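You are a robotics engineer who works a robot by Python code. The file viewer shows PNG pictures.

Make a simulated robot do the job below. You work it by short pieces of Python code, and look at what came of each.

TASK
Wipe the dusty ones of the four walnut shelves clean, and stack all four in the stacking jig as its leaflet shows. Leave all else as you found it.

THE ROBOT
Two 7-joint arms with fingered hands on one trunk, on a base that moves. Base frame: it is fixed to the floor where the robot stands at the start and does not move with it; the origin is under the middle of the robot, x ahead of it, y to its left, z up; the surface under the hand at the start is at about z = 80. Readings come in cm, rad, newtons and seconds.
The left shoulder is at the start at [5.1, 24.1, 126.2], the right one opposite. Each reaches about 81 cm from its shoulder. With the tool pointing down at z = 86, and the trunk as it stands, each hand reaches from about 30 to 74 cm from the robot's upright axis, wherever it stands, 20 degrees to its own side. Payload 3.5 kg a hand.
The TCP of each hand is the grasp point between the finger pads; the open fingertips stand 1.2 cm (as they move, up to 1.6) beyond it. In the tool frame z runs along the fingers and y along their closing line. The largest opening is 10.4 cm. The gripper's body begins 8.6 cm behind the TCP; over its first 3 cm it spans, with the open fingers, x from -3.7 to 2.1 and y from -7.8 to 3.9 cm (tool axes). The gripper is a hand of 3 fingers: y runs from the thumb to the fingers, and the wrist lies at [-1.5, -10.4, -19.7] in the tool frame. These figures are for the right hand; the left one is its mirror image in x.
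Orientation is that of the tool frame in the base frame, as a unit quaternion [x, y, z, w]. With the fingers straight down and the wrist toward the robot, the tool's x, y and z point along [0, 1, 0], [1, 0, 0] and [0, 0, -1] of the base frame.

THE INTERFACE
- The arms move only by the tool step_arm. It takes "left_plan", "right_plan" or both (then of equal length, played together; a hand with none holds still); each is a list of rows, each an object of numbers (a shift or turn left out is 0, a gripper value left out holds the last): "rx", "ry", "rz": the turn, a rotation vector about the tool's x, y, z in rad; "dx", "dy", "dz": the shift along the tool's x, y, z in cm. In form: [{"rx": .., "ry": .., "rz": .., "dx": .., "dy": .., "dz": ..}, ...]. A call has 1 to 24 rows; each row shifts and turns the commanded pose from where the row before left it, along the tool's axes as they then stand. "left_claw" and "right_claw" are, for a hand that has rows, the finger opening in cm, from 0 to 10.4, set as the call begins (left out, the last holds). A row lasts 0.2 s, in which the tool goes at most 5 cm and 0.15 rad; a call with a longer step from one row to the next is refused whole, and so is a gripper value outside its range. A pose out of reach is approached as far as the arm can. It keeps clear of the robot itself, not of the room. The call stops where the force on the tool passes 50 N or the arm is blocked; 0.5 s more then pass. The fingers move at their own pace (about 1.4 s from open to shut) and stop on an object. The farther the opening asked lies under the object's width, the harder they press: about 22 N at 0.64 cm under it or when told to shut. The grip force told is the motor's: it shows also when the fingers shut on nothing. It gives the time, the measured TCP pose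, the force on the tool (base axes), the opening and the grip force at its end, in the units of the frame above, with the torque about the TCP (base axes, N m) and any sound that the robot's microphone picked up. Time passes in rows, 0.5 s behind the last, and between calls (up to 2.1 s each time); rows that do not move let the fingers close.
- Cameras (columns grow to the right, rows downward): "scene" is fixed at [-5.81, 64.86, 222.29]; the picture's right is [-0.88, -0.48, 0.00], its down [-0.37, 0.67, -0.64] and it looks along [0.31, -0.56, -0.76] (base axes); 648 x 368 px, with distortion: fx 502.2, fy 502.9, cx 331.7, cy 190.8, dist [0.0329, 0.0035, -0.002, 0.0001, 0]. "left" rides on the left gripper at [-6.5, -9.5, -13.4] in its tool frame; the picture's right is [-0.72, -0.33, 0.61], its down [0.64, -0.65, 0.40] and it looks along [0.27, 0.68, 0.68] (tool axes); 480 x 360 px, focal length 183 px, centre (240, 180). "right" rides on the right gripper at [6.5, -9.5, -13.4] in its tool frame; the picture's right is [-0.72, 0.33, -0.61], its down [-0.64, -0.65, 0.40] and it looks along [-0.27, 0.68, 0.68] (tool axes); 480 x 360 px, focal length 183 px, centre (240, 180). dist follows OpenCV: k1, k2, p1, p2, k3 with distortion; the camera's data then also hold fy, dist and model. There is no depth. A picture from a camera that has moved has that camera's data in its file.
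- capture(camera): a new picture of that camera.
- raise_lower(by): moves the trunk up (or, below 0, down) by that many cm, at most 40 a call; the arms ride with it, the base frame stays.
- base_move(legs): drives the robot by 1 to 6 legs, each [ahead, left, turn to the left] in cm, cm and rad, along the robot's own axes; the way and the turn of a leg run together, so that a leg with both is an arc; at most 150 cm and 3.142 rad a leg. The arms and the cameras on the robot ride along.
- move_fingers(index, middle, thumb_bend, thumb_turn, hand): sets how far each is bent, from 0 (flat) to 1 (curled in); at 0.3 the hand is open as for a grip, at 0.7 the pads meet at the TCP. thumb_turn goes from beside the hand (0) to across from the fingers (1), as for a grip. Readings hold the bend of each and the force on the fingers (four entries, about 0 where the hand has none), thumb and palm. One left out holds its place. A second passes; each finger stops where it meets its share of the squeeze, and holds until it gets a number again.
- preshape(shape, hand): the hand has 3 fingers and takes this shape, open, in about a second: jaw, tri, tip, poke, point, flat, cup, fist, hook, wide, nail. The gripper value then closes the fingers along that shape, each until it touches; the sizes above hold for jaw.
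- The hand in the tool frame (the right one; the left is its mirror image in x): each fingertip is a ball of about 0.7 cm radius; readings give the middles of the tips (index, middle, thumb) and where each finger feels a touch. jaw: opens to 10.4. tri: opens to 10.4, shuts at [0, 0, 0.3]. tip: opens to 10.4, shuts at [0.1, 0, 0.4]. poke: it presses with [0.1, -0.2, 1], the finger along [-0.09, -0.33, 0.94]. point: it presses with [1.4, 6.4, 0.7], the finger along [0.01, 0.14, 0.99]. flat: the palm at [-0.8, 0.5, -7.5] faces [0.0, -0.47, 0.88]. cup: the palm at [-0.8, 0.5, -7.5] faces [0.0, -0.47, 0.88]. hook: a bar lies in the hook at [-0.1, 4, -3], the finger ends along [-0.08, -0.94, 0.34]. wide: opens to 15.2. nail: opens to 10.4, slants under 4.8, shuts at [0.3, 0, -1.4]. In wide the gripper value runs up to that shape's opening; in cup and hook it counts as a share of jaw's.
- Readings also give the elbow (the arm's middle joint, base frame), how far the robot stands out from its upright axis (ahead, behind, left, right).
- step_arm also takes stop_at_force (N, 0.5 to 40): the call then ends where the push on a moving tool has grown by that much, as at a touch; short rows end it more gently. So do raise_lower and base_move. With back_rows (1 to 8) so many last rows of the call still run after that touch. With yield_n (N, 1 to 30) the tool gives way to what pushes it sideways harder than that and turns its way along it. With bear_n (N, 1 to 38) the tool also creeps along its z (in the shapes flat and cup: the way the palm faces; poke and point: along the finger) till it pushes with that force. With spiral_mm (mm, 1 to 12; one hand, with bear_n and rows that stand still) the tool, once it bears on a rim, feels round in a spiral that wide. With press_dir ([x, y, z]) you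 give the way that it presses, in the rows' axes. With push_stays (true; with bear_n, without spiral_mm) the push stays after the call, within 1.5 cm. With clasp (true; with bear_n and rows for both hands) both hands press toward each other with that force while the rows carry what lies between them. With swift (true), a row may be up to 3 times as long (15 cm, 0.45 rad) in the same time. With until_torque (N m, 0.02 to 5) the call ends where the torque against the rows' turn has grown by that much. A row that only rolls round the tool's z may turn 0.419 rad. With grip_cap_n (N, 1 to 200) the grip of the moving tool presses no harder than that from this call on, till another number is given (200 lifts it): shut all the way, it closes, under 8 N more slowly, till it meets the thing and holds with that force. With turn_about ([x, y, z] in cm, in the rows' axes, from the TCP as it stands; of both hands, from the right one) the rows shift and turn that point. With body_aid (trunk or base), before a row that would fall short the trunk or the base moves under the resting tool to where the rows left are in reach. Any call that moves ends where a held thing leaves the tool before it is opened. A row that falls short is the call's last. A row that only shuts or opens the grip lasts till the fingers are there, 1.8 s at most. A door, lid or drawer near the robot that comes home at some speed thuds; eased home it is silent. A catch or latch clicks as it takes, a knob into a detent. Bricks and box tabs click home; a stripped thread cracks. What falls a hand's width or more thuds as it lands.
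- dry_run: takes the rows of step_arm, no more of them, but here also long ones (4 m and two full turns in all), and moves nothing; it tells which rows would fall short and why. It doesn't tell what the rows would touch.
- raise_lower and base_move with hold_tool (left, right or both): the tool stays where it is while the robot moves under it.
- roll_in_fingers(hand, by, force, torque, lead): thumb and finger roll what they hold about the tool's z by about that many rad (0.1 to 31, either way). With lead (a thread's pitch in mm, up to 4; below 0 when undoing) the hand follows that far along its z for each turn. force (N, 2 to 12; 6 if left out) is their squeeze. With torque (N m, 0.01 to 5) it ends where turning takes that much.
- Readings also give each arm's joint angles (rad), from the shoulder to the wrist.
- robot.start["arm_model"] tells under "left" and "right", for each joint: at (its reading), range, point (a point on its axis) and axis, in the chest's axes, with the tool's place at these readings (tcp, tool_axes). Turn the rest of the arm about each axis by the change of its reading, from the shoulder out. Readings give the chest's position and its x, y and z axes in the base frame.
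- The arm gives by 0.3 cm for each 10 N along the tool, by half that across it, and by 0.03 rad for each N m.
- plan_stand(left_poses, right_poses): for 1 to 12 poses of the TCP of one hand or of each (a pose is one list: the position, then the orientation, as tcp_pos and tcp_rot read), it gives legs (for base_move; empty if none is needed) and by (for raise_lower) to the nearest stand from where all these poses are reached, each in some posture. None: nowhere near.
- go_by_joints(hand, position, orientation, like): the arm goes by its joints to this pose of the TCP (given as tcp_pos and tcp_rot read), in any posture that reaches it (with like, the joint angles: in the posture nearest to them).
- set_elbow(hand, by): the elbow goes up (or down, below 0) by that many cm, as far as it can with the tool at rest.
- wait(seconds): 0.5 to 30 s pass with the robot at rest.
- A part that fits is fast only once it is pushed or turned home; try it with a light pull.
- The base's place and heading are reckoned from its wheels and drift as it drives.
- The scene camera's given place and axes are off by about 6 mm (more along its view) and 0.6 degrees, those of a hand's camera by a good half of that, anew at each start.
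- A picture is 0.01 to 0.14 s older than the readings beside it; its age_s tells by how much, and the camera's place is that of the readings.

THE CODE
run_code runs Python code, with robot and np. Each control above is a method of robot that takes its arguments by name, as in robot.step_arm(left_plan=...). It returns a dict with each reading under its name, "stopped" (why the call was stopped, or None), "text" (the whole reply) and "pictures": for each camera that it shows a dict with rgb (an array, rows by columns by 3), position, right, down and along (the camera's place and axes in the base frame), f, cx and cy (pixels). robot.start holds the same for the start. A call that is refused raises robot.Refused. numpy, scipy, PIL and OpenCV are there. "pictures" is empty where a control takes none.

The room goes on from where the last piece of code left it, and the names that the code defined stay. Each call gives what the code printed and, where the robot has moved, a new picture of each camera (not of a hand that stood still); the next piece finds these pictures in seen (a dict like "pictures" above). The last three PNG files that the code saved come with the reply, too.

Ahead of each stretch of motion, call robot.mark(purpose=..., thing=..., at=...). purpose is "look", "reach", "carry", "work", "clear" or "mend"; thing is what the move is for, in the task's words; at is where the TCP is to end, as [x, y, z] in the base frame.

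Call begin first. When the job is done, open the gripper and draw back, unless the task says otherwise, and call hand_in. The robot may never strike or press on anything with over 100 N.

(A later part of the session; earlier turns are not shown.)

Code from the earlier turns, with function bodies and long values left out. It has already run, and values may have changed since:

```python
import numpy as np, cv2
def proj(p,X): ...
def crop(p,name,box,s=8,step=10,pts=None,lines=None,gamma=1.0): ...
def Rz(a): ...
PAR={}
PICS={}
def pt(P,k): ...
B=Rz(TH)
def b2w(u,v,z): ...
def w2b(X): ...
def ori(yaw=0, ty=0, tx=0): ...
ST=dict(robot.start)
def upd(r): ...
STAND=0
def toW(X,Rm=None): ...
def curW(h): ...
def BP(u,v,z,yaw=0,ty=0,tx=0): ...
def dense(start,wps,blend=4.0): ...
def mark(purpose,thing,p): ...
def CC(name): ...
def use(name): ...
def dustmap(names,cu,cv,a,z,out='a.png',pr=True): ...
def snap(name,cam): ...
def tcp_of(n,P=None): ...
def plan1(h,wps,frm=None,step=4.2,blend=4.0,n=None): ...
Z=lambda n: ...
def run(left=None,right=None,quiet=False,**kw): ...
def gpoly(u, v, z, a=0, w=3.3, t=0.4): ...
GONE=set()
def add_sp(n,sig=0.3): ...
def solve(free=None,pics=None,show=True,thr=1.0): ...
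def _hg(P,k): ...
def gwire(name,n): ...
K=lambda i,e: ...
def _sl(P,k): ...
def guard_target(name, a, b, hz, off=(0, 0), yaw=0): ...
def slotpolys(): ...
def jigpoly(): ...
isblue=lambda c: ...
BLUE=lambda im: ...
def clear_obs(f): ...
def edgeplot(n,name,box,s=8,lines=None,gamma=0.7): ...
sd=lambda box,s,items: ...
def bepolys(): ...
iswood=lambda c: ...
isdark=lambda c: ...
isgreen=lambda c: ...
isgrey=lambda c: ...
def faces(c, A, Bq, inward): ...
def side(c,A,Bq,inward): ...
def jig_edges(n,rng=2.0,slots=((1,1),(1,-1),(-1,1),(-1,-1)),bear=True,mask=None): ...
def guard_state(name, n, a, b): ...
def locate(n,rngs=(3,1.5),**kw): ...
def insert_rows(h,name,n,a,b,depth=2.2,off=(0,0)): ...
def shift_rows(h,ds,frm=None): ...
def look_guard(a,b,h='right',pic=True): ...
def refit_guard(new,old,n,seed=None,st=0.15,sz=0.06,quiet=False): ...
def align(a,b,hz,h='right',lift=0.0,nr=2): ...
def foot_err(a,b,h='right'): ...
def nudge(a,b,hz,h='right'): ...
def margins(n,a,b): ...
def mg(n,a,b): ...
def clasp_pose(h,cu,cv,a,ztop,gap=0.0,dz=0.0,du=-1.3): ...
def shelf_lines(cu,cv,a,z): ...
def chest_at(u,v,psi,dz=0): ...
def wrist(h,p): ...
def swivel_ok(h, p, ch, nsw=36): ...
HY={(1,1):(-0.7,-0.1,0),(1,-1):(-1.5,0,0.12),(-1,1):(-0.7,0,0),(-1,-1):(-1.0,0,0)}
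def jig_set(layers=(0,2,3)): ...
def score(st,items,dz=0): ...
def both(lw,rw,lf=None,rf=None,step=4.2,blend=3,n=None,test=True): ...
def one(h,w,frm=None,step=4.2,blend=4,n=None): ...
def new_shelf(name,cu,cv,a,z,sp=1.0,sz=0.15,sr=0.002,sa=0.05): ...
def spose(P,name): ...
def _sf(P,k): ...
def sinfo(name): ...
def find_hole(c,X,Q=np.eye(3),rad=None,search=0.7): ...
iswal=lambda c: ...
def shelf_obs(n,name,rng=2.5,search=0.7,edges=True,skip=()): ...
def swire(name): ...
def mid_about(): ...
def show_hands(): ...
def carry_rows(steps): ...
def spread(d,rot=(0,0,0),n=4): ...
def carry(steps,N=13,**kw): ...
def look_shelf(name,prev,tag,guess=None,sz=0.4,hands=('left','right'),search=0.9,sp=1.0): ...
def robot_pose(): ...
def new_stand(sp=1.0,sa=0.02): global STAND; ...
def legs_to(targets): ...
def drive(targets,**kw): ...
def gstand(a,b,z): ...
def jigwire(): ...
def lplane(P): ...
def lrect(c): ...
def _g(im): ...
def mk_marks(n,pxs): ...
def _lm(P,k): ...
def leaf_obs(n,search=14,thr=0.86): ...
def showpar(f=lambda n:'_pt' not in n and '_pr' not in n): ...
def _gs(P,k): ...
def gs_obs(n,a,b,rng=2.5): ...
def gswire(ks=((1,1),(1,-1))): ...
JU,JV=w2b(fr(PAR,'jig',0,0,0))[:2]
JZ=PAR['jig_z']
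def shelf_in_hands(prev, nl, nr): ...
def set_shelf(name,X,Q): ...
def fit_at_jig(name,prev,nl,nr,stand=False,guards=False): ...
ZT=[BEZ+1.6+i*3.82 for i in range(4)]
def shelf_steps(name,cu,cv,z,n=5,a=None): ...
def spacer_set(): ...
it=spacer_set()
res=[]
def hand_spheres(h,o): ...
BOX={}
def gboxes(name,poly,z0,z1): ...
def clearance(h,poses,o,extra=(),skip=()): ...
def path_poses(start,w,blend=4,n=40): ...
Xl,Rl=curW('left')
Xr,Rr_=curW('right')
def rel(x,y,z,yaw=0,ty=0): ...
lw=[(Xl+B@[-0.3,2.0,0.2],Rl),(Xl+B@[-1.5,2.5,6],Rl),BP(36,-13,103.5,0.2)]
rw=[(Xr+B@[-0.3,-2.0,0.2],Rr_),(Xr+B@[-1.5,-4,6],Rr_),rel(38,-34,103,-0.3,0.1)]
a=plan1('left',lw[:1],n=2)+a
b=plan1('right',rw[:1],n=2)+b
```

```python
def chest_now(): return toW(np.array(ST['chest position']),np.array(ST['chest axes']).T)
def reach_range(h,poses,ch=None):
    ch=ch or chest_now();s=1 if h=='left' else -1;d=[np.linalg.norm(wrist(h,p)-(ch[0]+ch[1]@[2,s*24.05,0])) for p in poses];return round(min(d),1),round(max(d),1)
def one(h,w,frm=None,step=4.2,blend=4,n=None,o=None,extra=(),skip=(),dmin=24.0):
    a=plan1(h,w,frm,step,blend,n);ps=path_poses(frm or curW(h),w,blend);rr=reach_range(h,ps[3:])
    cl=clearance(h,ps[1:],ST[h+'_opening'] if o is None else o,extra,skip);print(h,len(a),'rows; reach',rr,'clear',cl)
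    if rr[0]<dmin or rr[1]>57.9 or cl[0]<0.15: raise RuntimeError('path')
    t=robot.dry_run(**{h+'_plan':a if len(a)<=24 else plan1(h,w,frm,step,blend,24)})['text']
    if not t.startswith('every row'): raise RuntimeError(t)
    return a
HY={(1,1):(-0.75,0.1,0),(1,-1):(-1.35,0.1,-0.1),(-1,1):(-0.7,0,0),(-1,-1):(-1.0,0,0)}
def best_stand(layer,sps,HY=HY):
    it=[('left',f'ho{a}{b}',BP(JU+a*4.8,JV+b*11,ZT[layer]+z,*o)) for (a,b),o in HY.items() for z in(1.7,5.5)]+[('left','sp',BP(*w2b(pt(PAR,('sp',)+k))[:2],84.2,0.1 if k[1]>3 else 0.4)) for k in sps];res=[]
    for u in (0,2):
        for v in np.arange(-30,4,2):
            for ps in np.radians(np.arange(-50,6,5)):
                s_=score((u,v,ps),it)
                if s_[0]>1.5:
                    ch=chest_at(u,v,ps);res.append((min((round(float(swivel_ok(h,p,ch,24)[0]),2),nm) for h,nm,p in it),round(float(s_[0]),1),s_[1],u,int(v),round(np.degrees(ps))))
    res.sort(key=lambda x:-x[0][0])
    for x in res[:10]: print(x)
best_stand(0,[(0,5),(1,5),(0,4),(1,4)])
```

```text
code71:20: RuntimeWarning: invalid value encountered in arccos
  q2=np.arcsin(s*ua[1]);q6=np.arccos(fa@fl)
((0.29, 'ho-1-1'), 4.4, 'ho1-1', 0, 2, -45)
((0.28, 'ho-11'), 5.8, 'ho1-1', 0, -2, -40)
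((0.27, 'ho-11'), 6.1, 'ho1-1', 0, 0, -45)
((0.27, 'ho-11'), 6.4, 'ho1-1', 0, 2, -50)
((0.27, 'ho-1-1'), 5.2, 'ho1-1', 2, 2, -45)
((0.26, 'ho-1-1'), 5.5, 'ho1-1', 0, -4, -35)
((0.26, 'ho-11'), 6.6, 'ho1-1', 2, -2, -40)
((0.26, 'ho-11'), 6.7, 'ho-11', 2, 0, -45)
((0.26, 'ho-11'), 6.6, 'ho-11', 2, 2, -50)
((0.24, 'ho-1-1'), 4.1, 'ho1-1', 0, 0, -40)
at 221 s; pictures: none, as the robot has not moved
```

```python
M1=(0,-5,np.radians(-35))
def as_at(stand,p):
    # the pose that, carried along from here to that stand, ends as p
    q,ps=robot_pose();Q=Rz(ps-stand[2]);return b2w(q[0],q[1],0)+Q@(p[0]-b2w(stand[0],stand[1],0)),Q@p[1]
def sweep(h,stand,p0,o,n=20):
    q,ps=robot_pose();lg=legs_to([stand])[0];out=[]
    for f in np.linspace(0,1,n):
        t=lg[2]*f;M=np.eye(2)*f if abs(lg[2])<1e-4 else np.array([[np.sin(t),-(1-np.cos(t))],[1-np.cos(t),np.sin(t)]])/lg[2]
        b_=q+Rz(ps)[:2,:2]@M@lg[:2];Q=Rz(t);out.append((b2w(*b_,0)+Q@(p0[0]-b2w(*q,0)),Q@p0[1]))
    return clearance(h,out,o),round(max((q+Rz(ps)[:2,:2]@(np.eye(2)*f if abs(lg[2])<1e-4 else np.array([[np.sin(lg[2]*f),-(1-np.cos(lg[2]*f))],[1-np.cos(lg[2]*f),np.sin(lg[2]*f)]])/lg[2])@lg[:2])[0] for f in np.linspace(0,1,n)),1)
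def spb(k): return w2b(pt(PAR,('sp',)+k))
s_=spb((0,5));H1=BP(s_[0]-2,s_[1]-0.5,92,0.1)
T=as_at(M1,H1);print(w2b(T[0]),sweep('left',M1,T,10),sweep('right',M1,curW('right'),7))
rows=one('left',[BP(29,1,94.5,0.6),T])
```

```text
[16.0179902 11.5960277 92.       ] ((np.float64(3.35), 'pile', 13, 0), np.float64(-0.0)) ((np.float64(10.12), 'guard1-11', 0, 1), np.float64(-0.0))
left 10 rows; reach (np.float64(32.8), np.float64(34.9)) clear (np.float64(4.26), 'guard110', 0, 1)
at 221 s; pictures: scene
```

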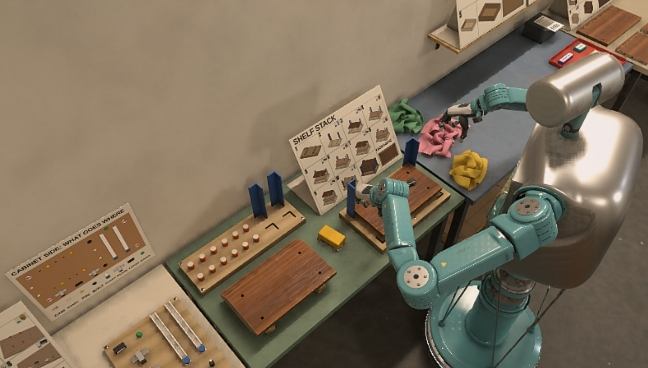

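```python
import inspect
mark('reach','spacer',H1)
run(left=rows)
r=upd(robot.preshape(shape='tri',hand='left'));print(ST['left_fingertips'],ST['left_opening'])
drive([M1])
print(robot_pose(), w2b(curW('left')[0]))
snap('L57','left');snap('S57','scene');snap('R57','right')
```

```text
left uvz [16.16 11.42 91.53] yaw 1.032 F [0.4 0.3 0.3] T [0.02, -0.02, -0.02] open 6.68 gf 0.0 elbow [-14.   7. 125.] q [ 0.77  1.6  -1.26  2.12  0.52 -1.01  1.7 ]
  > left joints allow a turn about the tool's z of: [0.698, -1.92]
[[-0.78, 5.78, 0.37], [0.92, 5.54, 0.53], [-0.02, -5.99, 0.21]] 9.77
[[-2.75, 43.26, -0.94]] -> (array([ 0.43728697, -4.64296951]), np.float64(-0.6293798821253684))
left uvz [59.09 12.78 91.6 ] yaw 0.085 F [-0.5 -0.2  0.8] T [-0.04, -0.02, -0.05] open 10.24 gf 0.1 elbow [ 38.  35. 126.] q [ 0.77  1.6  -1.26  2.12  0.52 -1.02  1.7 ]
right uvz [ 15.93 -47.16  97.67] yaw -0.94 F [-0.6 -0.   0.5] T [0.01, 0.0, 0.01] open 7.07 gf 0.1 elbow [-18. -48. 106.] q [ 0.19  0.87 -0.32  2.51  0.46 -1.65  1.19]
(array([ 0.43728697, -4.64296951]), np.float64(-0.6293798821253684)) [59.09035871 12.78334899 91.6       ]
at 228 s; pictures: scene, right, left
```

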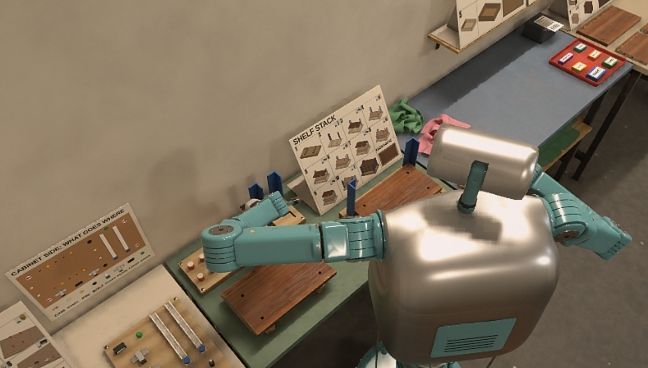

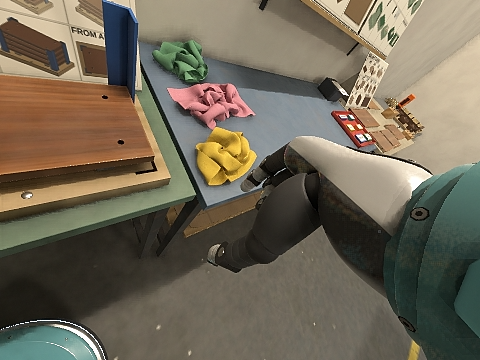

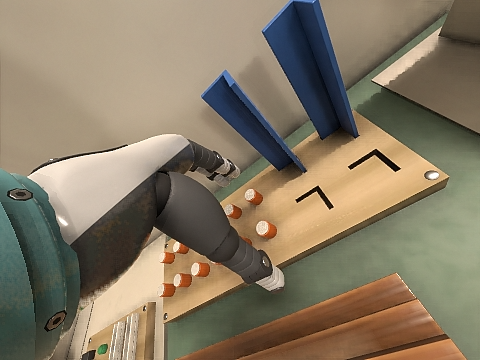

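```python
print(STAND,GONE)
showpar(lambda n:n.startswith('st') or n.startswith('sp_') or n.startswith('pb'))
c=CC('L57')
crop(c,'a.png',(150,170,340,310),s=6,pts=[pt(PAR,('sp',a,b)) for a in(0,1) for b in range(6)])
```

```text
2 set()
pb_x=65.514±0.086; pb_y=-3.582±0.067; pb_a=-0.328±0.002; pb_z=82.318±0.080; sp_h=2.252±0.061; sp_du=5.596±0.018; sp_dv=4.295±0.008; sp_u=-0.069±0.058; sp_v=18.414±0.054; stag=1.798±0.015; st1_cx=-17.780±0.000; st1_cy=-43.540±0.000; st1_x=-0.058±0.073; st1_y=0.496±0.136; st1_a=-0.000±0.002; st2_cx=-1.020±0.000; st2_cy=-5.030±0.000; st2_x=-0.044±0.000; st2_y=0.489±0.000; st2_a=-0.000±0.000
at 228 s; pictures: a.png
```

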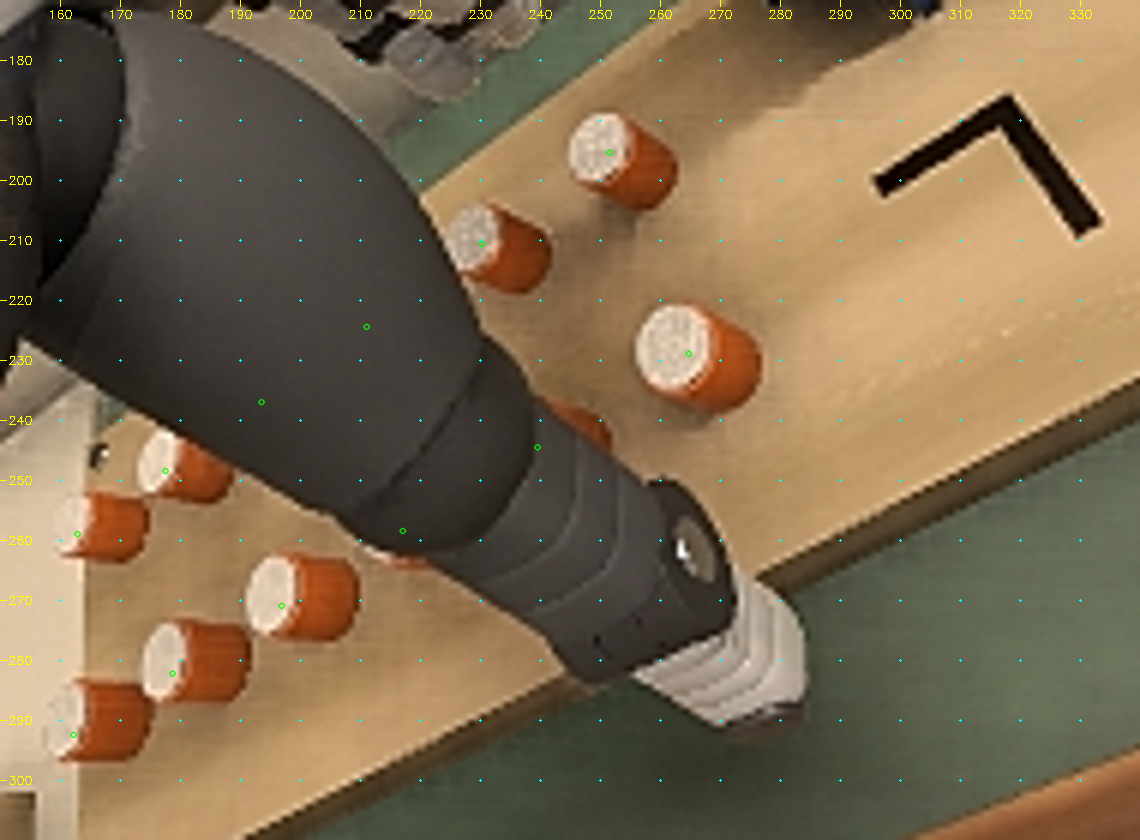

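```python
for n_ in('L57','R57','L56','R56'): 
    if n_ not in PICS: use(n_)
new_shelf('A7',39.55,-31.05,-0.003,85.99) if False else None
print(sinfo('A6'))
```

```text
[np.float64(39.53), np.float64(-31.07), np.float64(-0.003), np.float64(86.28)]
at 228 s; pictures: none, as the robot has not moved
```

```python
new_shelf('A7',39.53,-31.07,-0.003,85.99,sp=0.5,sz=0.05,sr=0.001)
fre='L56_|R56_|L57_|R57_|A7_|st2_[xya]$'
add_sp('L57')
ns=['L56','R56','L57','R57']
solve('L57_|st2_[xya]$',['L57'],show=False)
for s_ in(14,6):
    print([leaf_obs(n_,s_) for n_ in('L56','R56','R57')]);solve(fre,ns,show=False)
for s_ in(0.7,0.3):
    print([shelf_obs(n_,'A7',3,s_,edges=False) for n_ in('L56','R56','R57')],[gs_obs(n_,1,b) for n_ in('L56','R56','R57') for b in(1,-1)])
    solve(fre,ns,show=s_<0.5)
print(sinfo('A7'));showpar(lambda n:n.startswith('st2') or n.startswith('A7') or n.startswith('ho_'))
print(w2b(tcp_of('L57')[0]),w2b(curW('left')[0]),[spb(k).round(2) for k in[(0,5),(1,5),(0,4),(1,4)]])
for a in(1,-1):
  for b in(1,-1): print(a,b,w2b(pt(PAR,('sf','A7','h',a,b))).round(2))
crop(CC('R57'),'a.png',(0,0,200,240),s=5,lines=swire('A7'))
```

```text
L57 [(0, 1, np.float64(1.1)), (0, 2, np.float64(1.08)), (0, 5, np.float64(1.08)), (1, 1, np.float64(1.28)), (1, 5, np.float64(1.05))]
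[22, 17, 4]
[22, 16, 4]
[[(-1, 1, np.float64(0.43), np.float64(0.01)), (1, -1, np.float64(0.41), np.float64(0.02)), (1, 1, np.float64(0.4), np.float64(0.01))], [(-1, -1, np.float64(0.43), np.float64(0.01)), (1, -1, np.float64(0.41), np.float64(0.02))], [(-1, -1, np.float64(0.41), np.float64(0.01)), (1, -1, np.float64(0.4), np.float64(0.02))]] [32, 6, 0, 27, 0, 50]
[[(-1, 1, np.float64(0.43), np.float64(0.01)), (1, -1, np.float64(0.41), np.float64(0.02)), (1, 1, np.float64(0.4), np.float64(0.01))], [(-1, -1, np.float64(0.42), np.float64(0.01)), (1, -1, np.float64(0.41), np.float64(0.02))], [(-1, -1, np.float64(0.41), np.float64(0.01)), (1, -1, np.float64(0.4), np.float64(0.02))]] [32, 6, 0, 27, 0, 49]
rms 0.14 61
[np.float64(39.58), np.float64(-31.12), np.float64(-0.005), np.float64(86.11)]
ho_u=4.805±0.010; ho_v=10.988±0.017; ho_r=0.420±0.010; st2_cx=-1.020±0.000; st2_cy=-5.030±0.000; st2_x=-0.336±0.087; st2_y=0.215±0.123; st2_a=0.003±0.002; A7_x=27.615±0.026; A7_y=-42.103±0.020; A7_z=86.111±0.040; A7_a=-0.329±0.002; A7_rx=-0.000±0.001; A7_ry=-0.000±0.001
[58.77563826 12.54263474 91.55043203] [58.8395503  12.63265452 91.6       ] [array([60.37, 14.41, 84.57]), array([65.96, 14.39, 84.57]), array([60.38, 18.71, 84.57]), array([65.98, 18.69, 84.57])]
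1 1 [ 44.44 -20.16  86.11]
1 -1 [ 44.33 -42.13  86.11]
-1 1 [ 34.83 -20.11  86.11]
-1 -1 [ 34.72 -42.09  86.11]
at 228 s; pictures: a.png
```

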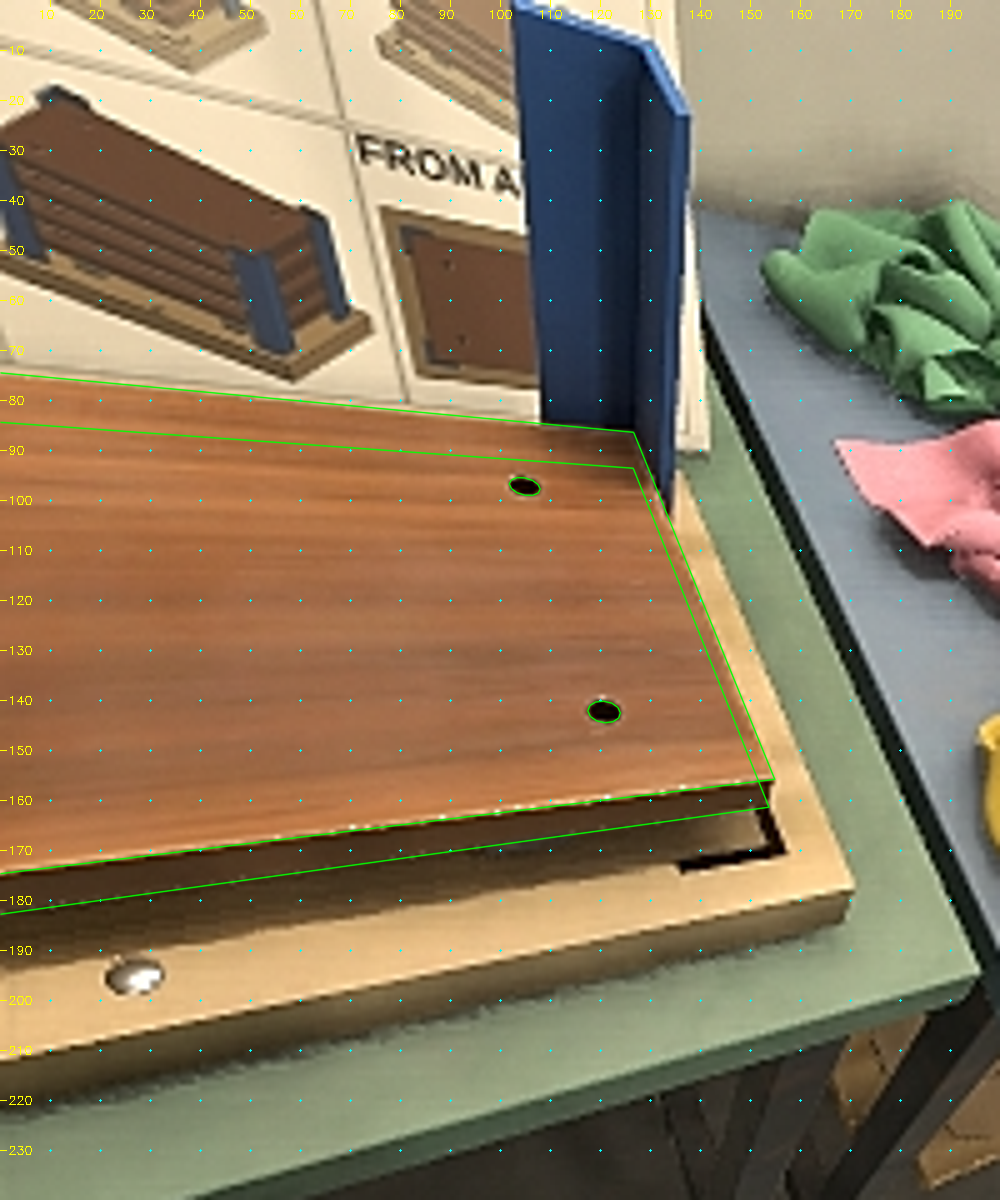

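```python
print(BOX)
def sp_pose(k,yaw,ty=0,tx=0,dz=-0.45):
    b=spb(k);Rm=ori(yaw,ty,tx);X=b2w(b[0],b[1],b[2]+dz)-Rm@np.array([0,0.05,0]);return X,Rm
def up(p,d): return (p[0]+np.array([0,0,d]),p[1])
def errW(h,n):
    X,Q=tcp_of(n);Xc,Qc=curW(h);return X-Xc
e=errW('left','L57');print(e)
P1=sp_pose((0,5),0.05);P1=(P1[0]-e,P1[1])
rows=one('left',[up(P1,3.2),P1],n=8,blend=2.0,o=3.4,skip=('rack',) if 'rack' in BOX else ())
print(np.round([[r.get(k,0) for k in('dx','dy','dz')] for r in rows],2))
```

```text
{'guard110': (array([ 44.94762224, -15.78092055,  82.51865985]), array([ 48.24940989, -15.3809247 ,  98.41865985])), 'guard111': (array([ 47.83438349, -18.69592102,  82.51865985]), array([ 48.24940989, -15.39595525,  98.41865985])), 'guard1-10': (array([ 47.72162314, -46.75248296,  82.51865985]), array([ 48.12161899, -43.4506953 ,  98.41865985])), 'guard1-11': (array([ 44.80662267, -46.75248296,  82.51865985]), array([ 48.10658844, -46.33745655,  98.41865985])), 'rack00': (array([68.11614757,  5.96438685, 82.4       ]), array([68.51614757,  9.26438685, 98.5       ])), 'rack01': (array([65.21614757,  5.96438685, 82.4       ]), array([68.51614757,  6.36438685, 98.5       ])), 'rack10': (array([68.08653896, -1.52324235, 82.4       ]), array([68.48653896,  1.77675765, 98.5       ])), 'rack11': (array([65.18653896, -1.52324235, 82.4       ]), array([68.48653896, -1.12324235, 98.5       ])), 'pile': (array([31.6,  5. , 80. ]), array([51.4, 35.2, 87.5])), 'wall': (array([  75.3, -200. ,    0. ]), array([ 90, 200, 200])), 'sponge': (array([40. , -8.5, 80. ]), array([50. , -1.5, 83.5])), 'board': (array([56. , -3.5, 80. ]), array([70.6, 39. , 82.4]))}
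[-0.08924545 -0.06498891 -0.04956797]
left 8 rows; reach (np.float64(34.0), np.float64(38.9)) clear (np.float64(0.62), 'board', 38, 0)
[[0.24 0.23 0.57]
 [0.43 0.41 1.04]
 [0.43 0.41 1.04]
 [0.38 0.36 1.06]
 [0.22 0.2  1.12]
 [0.06 0.06 1.17]
 [0.   0.   0.96]
 [0.   0.   0.48]]
at 228 s; pictures: scene
```

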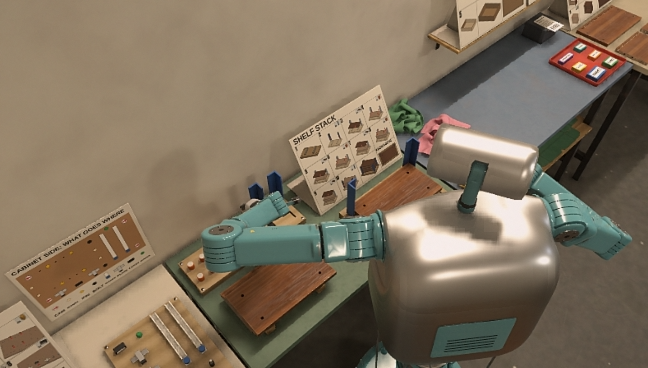

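```python
mark('reach','spacer',P1)
run(left=rows,left_claw=3.4,stop_at_force=6)
print(ST['left_fingertips'])
snap('L58','left');c=CC('L58')
X,Q=curW('left')
tips=[X+Q@np.array(t) for t in ST['left_fingertips']]
crop(c,'a.png',(170,110,330,240),s=7,pts=[pt(PAR,('sp',a,b)) for a in(0,1) for b in range(6)]+tips)
```

```text
left uvz [60.18 14.33 84.33] yaw 0.053 F [-0.   0.3 -0.5] T [-0.01, 0.01, 0.02] open 3.26 gf 0.1 elbow [ 38.  33. 122.] q [ 0.67  1.48 -1.33  1.89  0.35 -0.84  1.77]
  > left joints allow a turn about the tool's z of: [0.524, -2.269]
[[-0.91, 2.4, 0.5], [0.93, 2.45, 0.41], [0.02, -2.54, 0.28]]
at 231 s; pictures: scene, left, a.png
```

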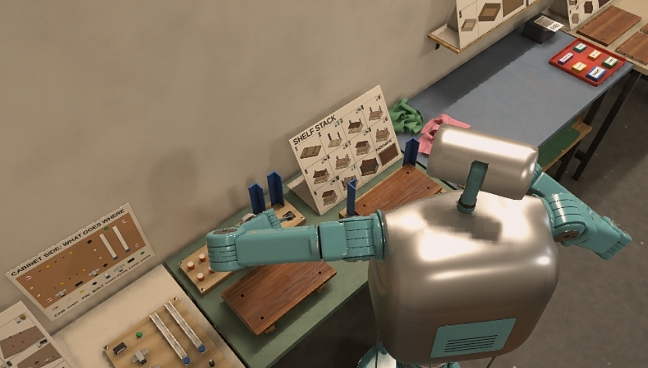

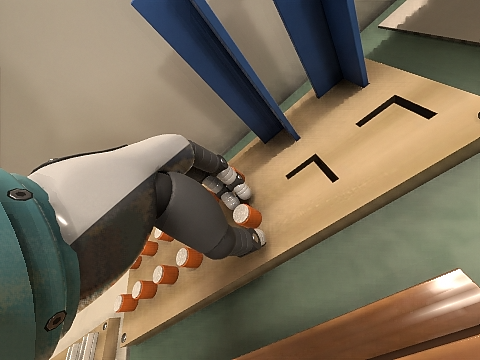

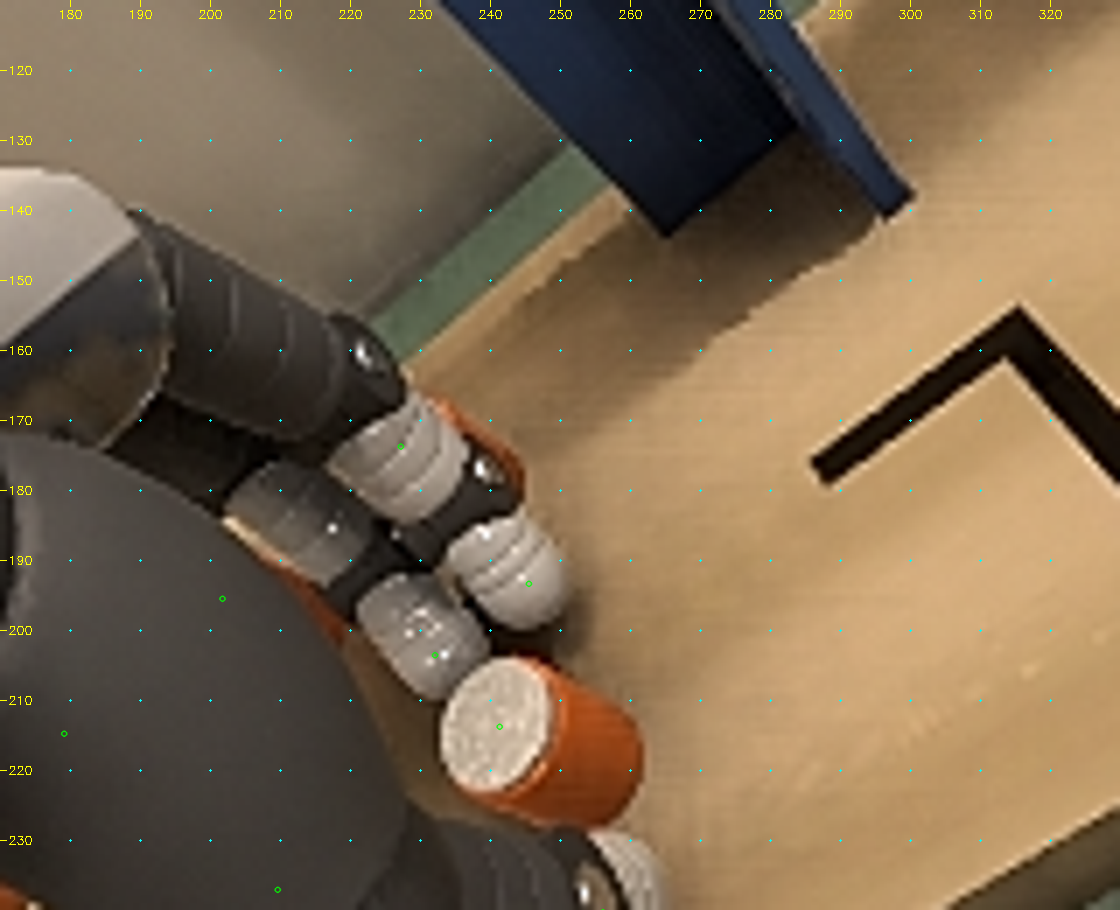

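```python
use('L58');add_sp('L58');solve('L58_',['L58'])
X,Q=tcp_of('L58');print(w2b(X),'spacer top in tool',Q.T@(pt(PAR,('sp',0,5))-X), 'up in tool',Q.T@np.array([0,0,1.]))
c=CC('L58')
def cyl(X,ax,r,h,n=25):
    ax=ax/np.linalg.norm(ax);a=np.cross(ax,[1,0.3,0]);a/=np.linalg.norm(a);b=np.cross(ax,a)
    return [[X+hh*ax+r*(np.cos(t)*a+np.sin(t)*b) for t in np.linspace(0,2*np.pi,n)] for hh in(0,h)]
crop(c,'a.png',(215,185,285,245),s=16,lines=cyl(pt(PAR,('sp',0,5)),np.array([0,0,-1.]),0.925,2.25))
```

```text
L58 [(0, 1, np.float64(1.18)), (0, 2, np.float64(1.11)), (0, 3, np.float64(1.14)), (0, 5, np.float64(1.15)), (1, 2, np.float64(1.02))]
rms 0.597 5
   L58 ('sp', 1, 2) [ 1.4 -1.2]
[60.18457101 14.30980031 84.22296311] spacer top in tool [ 0.09181987  0.18792818 -0.3475526 ] up in tool [-0.00506663  0.00124772 -0.99998639]
at 231 s; pictures: a.png
```

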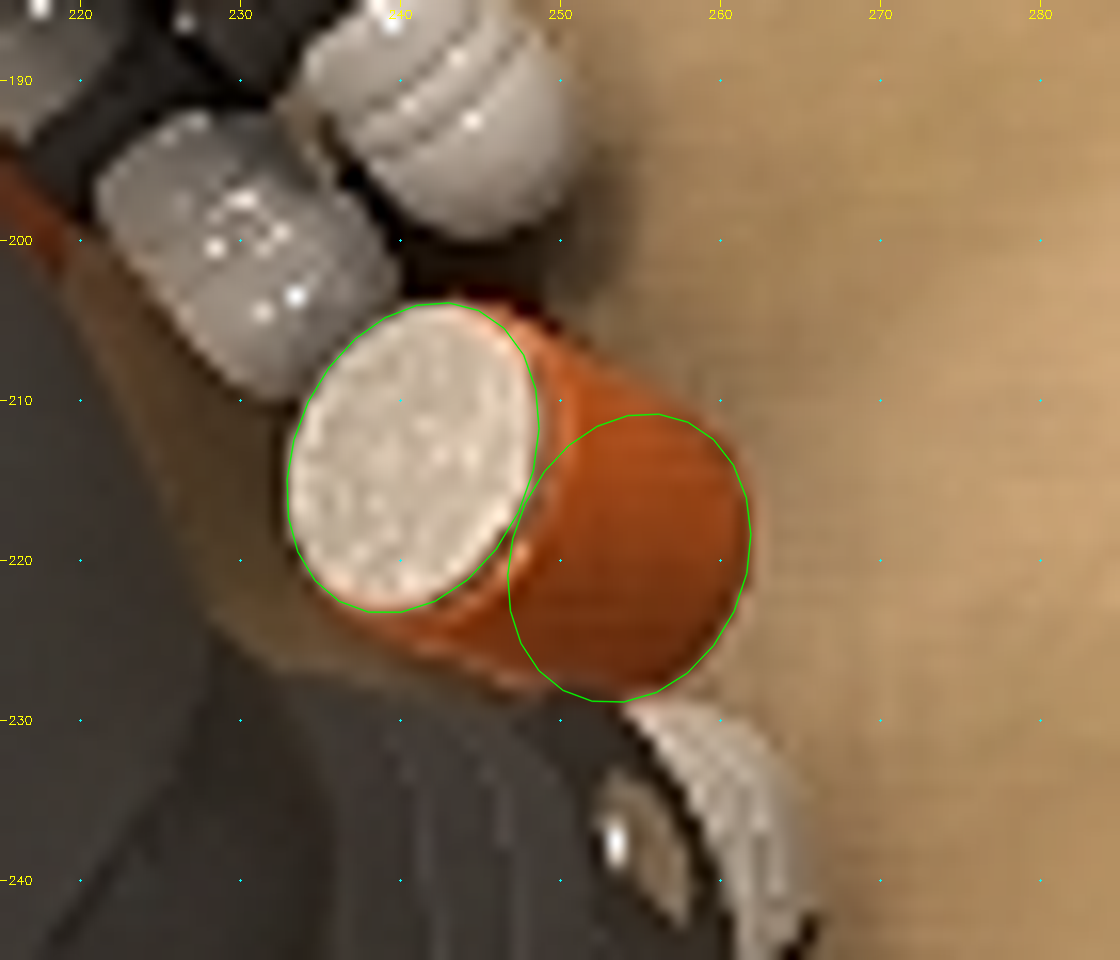

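```python
r=run(left=[dict(dx=0.07,dy=0.12,dz=0.1)]+Z(3),left_claw=0,grip_cap_n=8)
print(ST['left_fingertips'],ST['left_finger forces'])
snap('L59','left')
crop(CC('L59'),'a.png',(215,185,285,245),s=12)
```

```text
left uvz [60.3  14.53 84.15] yaw 0.053 F [ 0.5  0.6 -0.4] T [-0.01, -0.04, -0.01] open 1.23 gf 5.6 elbow [ 39.  34. 122.] q [ 0.67  1.48 -1.33  1.88  0.35 -0.84  1.77]
  > left joints allow a turn about the tool's z of: [0.524, -2.269]
[[-0.9, 1.38, 0.46], [0.99, 1.23, 0.32], [0.0, -1.72, 0.34]] [1.2, 1.8, 0.0, 0.0, 2.9, 0.1]
at 232 s; pictures: scene, left, a.png
```

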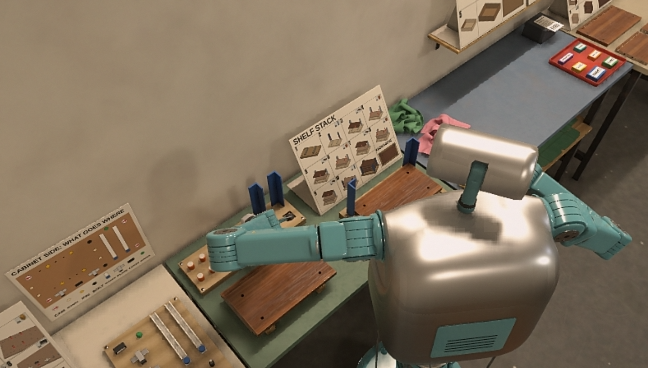

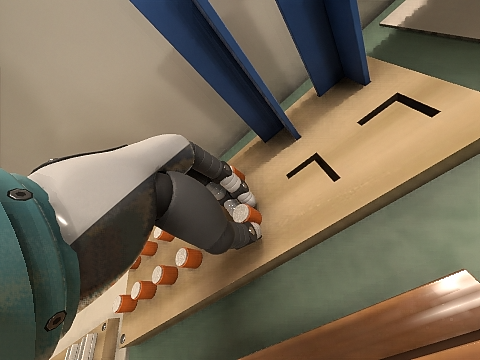

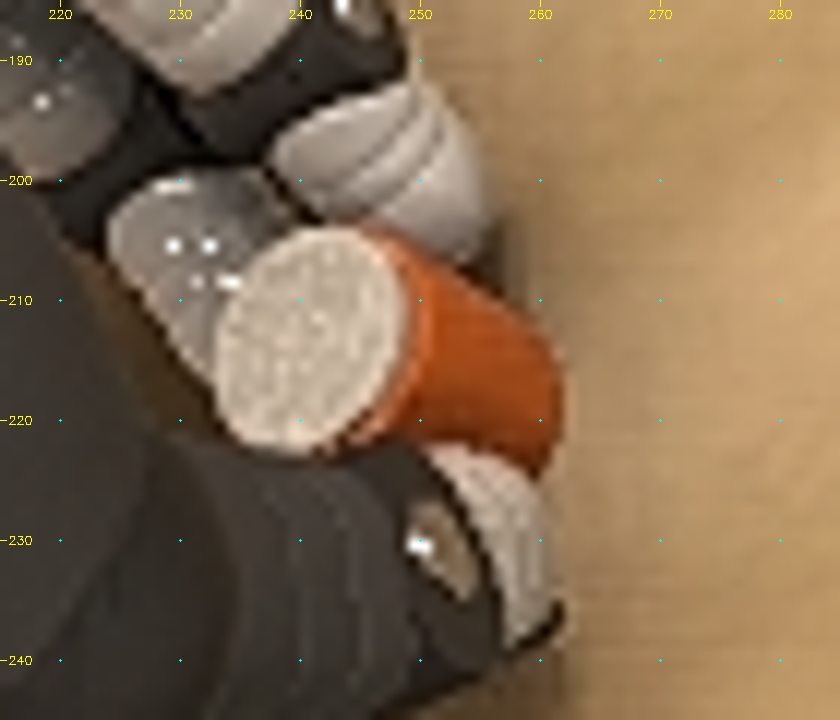

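```python
SPX=[(0,0,1.0,1.0),(0,0,2.5,0.55)]
BOX['shelf']=(np.array([31.5,-46.2,80.]),np.array([47.6,-16.0,86.11]))
def hole_pose(name,ab,dz,o=None):
    o=o or HY[ab];return pt(PAR,('sf',name,'h')+ab)+np.array([0,0,dz]),ori(*o)
p0=curW('left');T=hole_pose('A7',(-1,1),3.9)
lift=[dict(dz=-0.5),dict(dz=-0.9),dict(dz=-1.3)]
p1=(p0[0]+p0[1]@np.array([0,0,-2.7]),p0[1])
rows=one('left',[BP(58,12.5,91.5,0.0),BP(40,-9,92.5,-0.55),up(T,1.2),T],frm=p1,o=2,extra=SPX,skip=('board',)) if False else None
w=[BP(58.5,13,91.5,0.0),BP(40,-9,92.5,-0.55),up(T,1.2),T]
def chk(h,w,frm,o,extra=(),skip=(),blend=4):
    ps=path_poses(frm,w,blend);rr=reach_range(h,ps);cl=clearance(h,ps[1:],o,extra,skip);print('reach',rr,'clear',cl)
    if rr[0]<24 or rr[1]>57.9 or cl[0]<0.15: raise RuntimeError('path')
chk('left',w,p1,2,SPX,('board',))
rows=lift+plan1('left',w,p1,4.2,4)
print(len(rows),robot.dry_run(left_plan=rows)['text'])
print(np.round([np.linalg.norm([r.get(k,0) for k in('dx','dy','dz')]) for r in rows],2))
```

```text
reach (np.float64(24.1), np.float64(37.4)) clear (np.float64(0.85), 'shelf', 38, 26)
16 every row is in reach
left fingertips at the last pose, as now bent (base frame): [[26.8, -31.9, 89.6], [28.3, -30.9, 89.6], [26.1, -28.9, 89.7]]
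[0.5  0.9  1.3  2.22 3.55 3.93 4.04 4.04 4.04 4.04 4.04 4.   4.02 4.04 3.22 1.3 ]
at 232 s; pictures: scene
```

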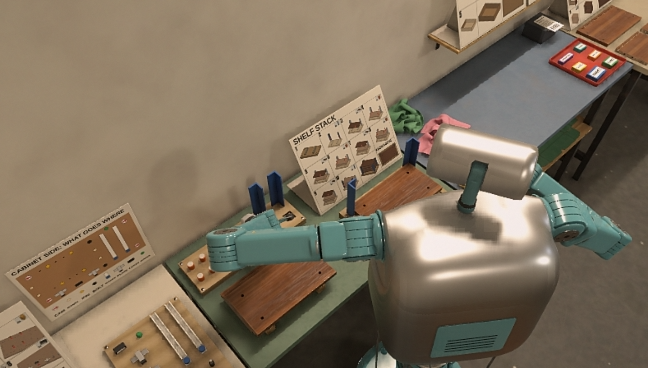

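```python
for mid in [BP(40,-9,92.5,-0.55),BP(42,-8,91,-0.55),BP(42,-9,90.8,-0.4),BP(41,-11,90.8,-0.45),BP(41,-11,90.8,-0.7),BP(42,-11,90.8,-0.8)]:
    w=[BP(58.5,13,91.3,0.0),mid,up(T,0.8),T]
    ps=path_poses(p1,w,4);print(reach_range('left',ps),clearance('left',ps[1:],2,SPX,('board','shelf')))
print(reach_range('left',[T]))
```

```text
(np.float64(24.1), np.float64(37.4)) (np.float64(1.22), 'pile', 12, 26)
(np.float64(25.6), np.float64(37.4)) (np.float64(0.81), 'pile', 12, 26)
(np.float64(26.2), np.float64(37.4)) (np.float64(0.88), 'pile', 12, 26)
(np.float64(26.4), np.float64(37.4)) (np.float64(0.98), 'pile', 12, 26)
(np.float64(26.4), np.float64(37.4)) (np.float64(0.98), 'pile', 12, 26)
(np.float64(27.1), np.float64(37.4)) (np.float64(0.74), 'guard110', 30, 11)
(np.float64(30.6), np.float64(30.6))
at 232 s; pictures: none, as the robot has not moved
```

```python
w=[BP(58.5,13,91.6,0.0),BP(41,-10,91.2,-0.5),up(T,0.8),T]
chk('left',w,p1,2,SPX,('board',))
rows=lift+plan1('left',w,p1,4.2,4)
mark('carry','spacer',T)
run(left=rows);GONE.add((0,5))
print(ST['left_fingertips'],ST['left_finger forces'])
snap('L60','left');snap('R60','right');c=CC('L60')
crop(c,'a.png',(205,175,305,265),s=11,lines=swire('A7'))
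```

```text
reach (np.float64(25.7), np.float64(37.4)) clear (np.float64(0.85), 'shelf', 38, 26)
left uvz [ 34.81 -20.06  89.9 ] yaw -0.709 F [ 0.4 -0.7 -0.4] T [0.01, 0.02, 0.0] open 1.06 gf 5.7 elbow [ 42.  12. 108.] q [ 0.87  0.59 -1.44  2.25  0.23 -1.63  1.41]
  > left joints allow a turn about the tool's z of: [4.538, -0.524]
[[-0.9, 1.38, 0.46], [0.99, 1.23, 0.32], [0.01, -1.54, 0.32]] [2.8, 3.9, 0.1, 0.1, 6.0, 0.1]
at 236 s; pictures: scene, left, a.png
```

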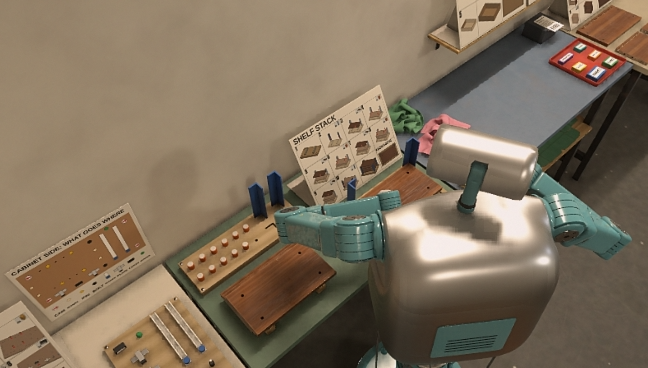

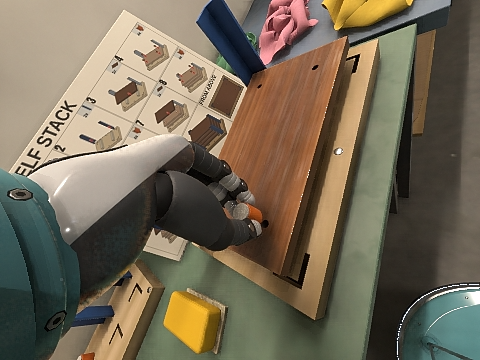

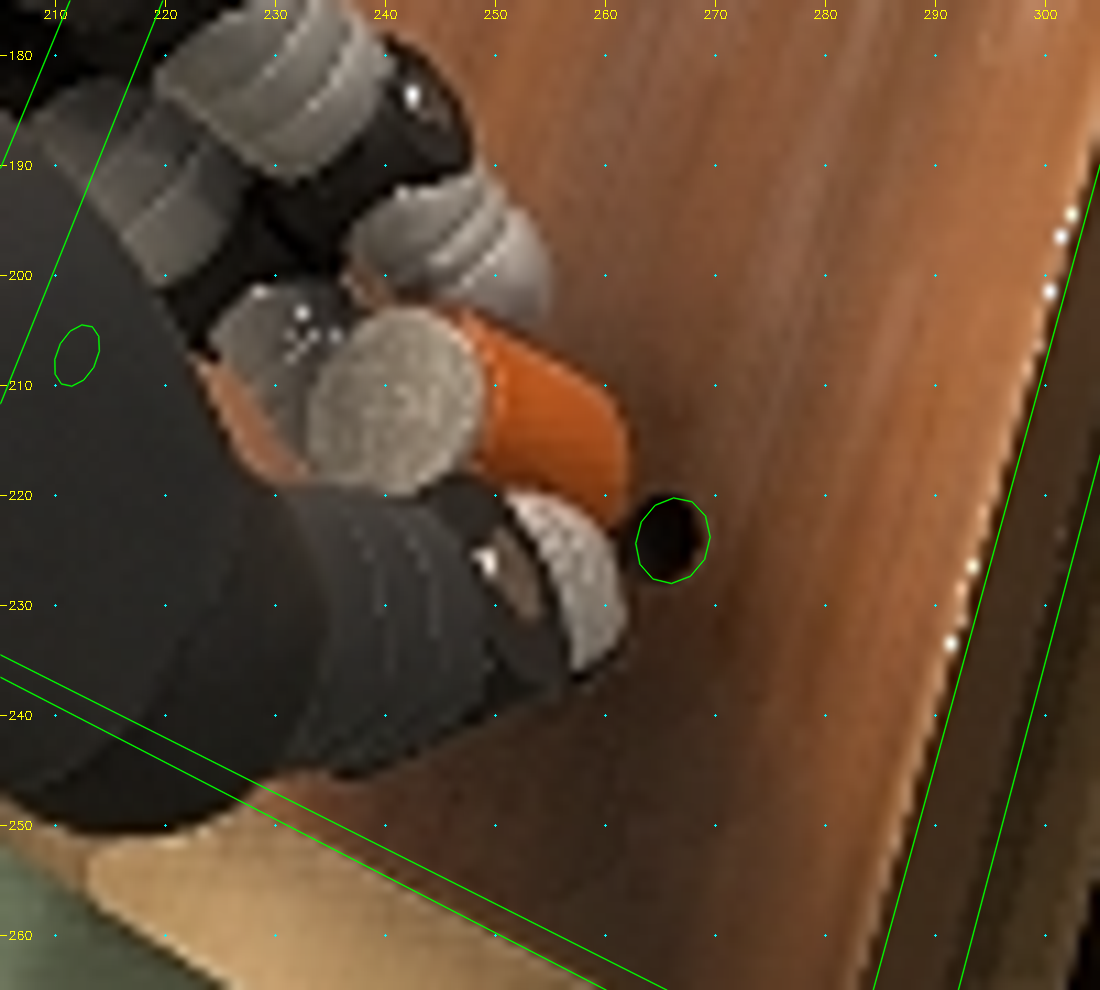

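```python
use('L60');use('R60')
def loc_jig(n,name,extra_free='',skip=(),show=True):
    if n not in PICS: use(n)
    for s_,h_ in((10,0.6),(5,0.3)):
        k=leaf_obs(n,s_);k2=shelf_obs(n,name,3,h_,edges=False,skip=skip);k3=[gs_obs(n,1,b) for b in(1,-1)]
        solve(n+'_p'+extra_free,[n],show=show and s_==5)
    print(n,k,[(a,b,float(r_),float(s)) for a,b,r_,s in k2],k3,'tcp',w2b(tcp_of(n)[0]).round(2))
loc_jig('L60','A7')
X,Q=tcp_of('L60');print(proj(CC('R60'),X))
crop(CC('L60'),'a.png',(225,195,280,240),s=20,lines=swire('A7'),gamma=0.7)
crop(CC('R60'),'b.png',(0,0,480,360),s=2,step=0,pts=[X])
```

```text
rms 0.169 25
L60 20 [(-1, -1, 0.39, 0.02), (-1, 1, 0.47, 0.05), (1, -1, 0.39, 0.02)] [0, 37] tcp [ 34.78 -20.    89.85]
[[-277.28047357  132.18304599]]
at 236 s; pictures: a.png, b.png
```

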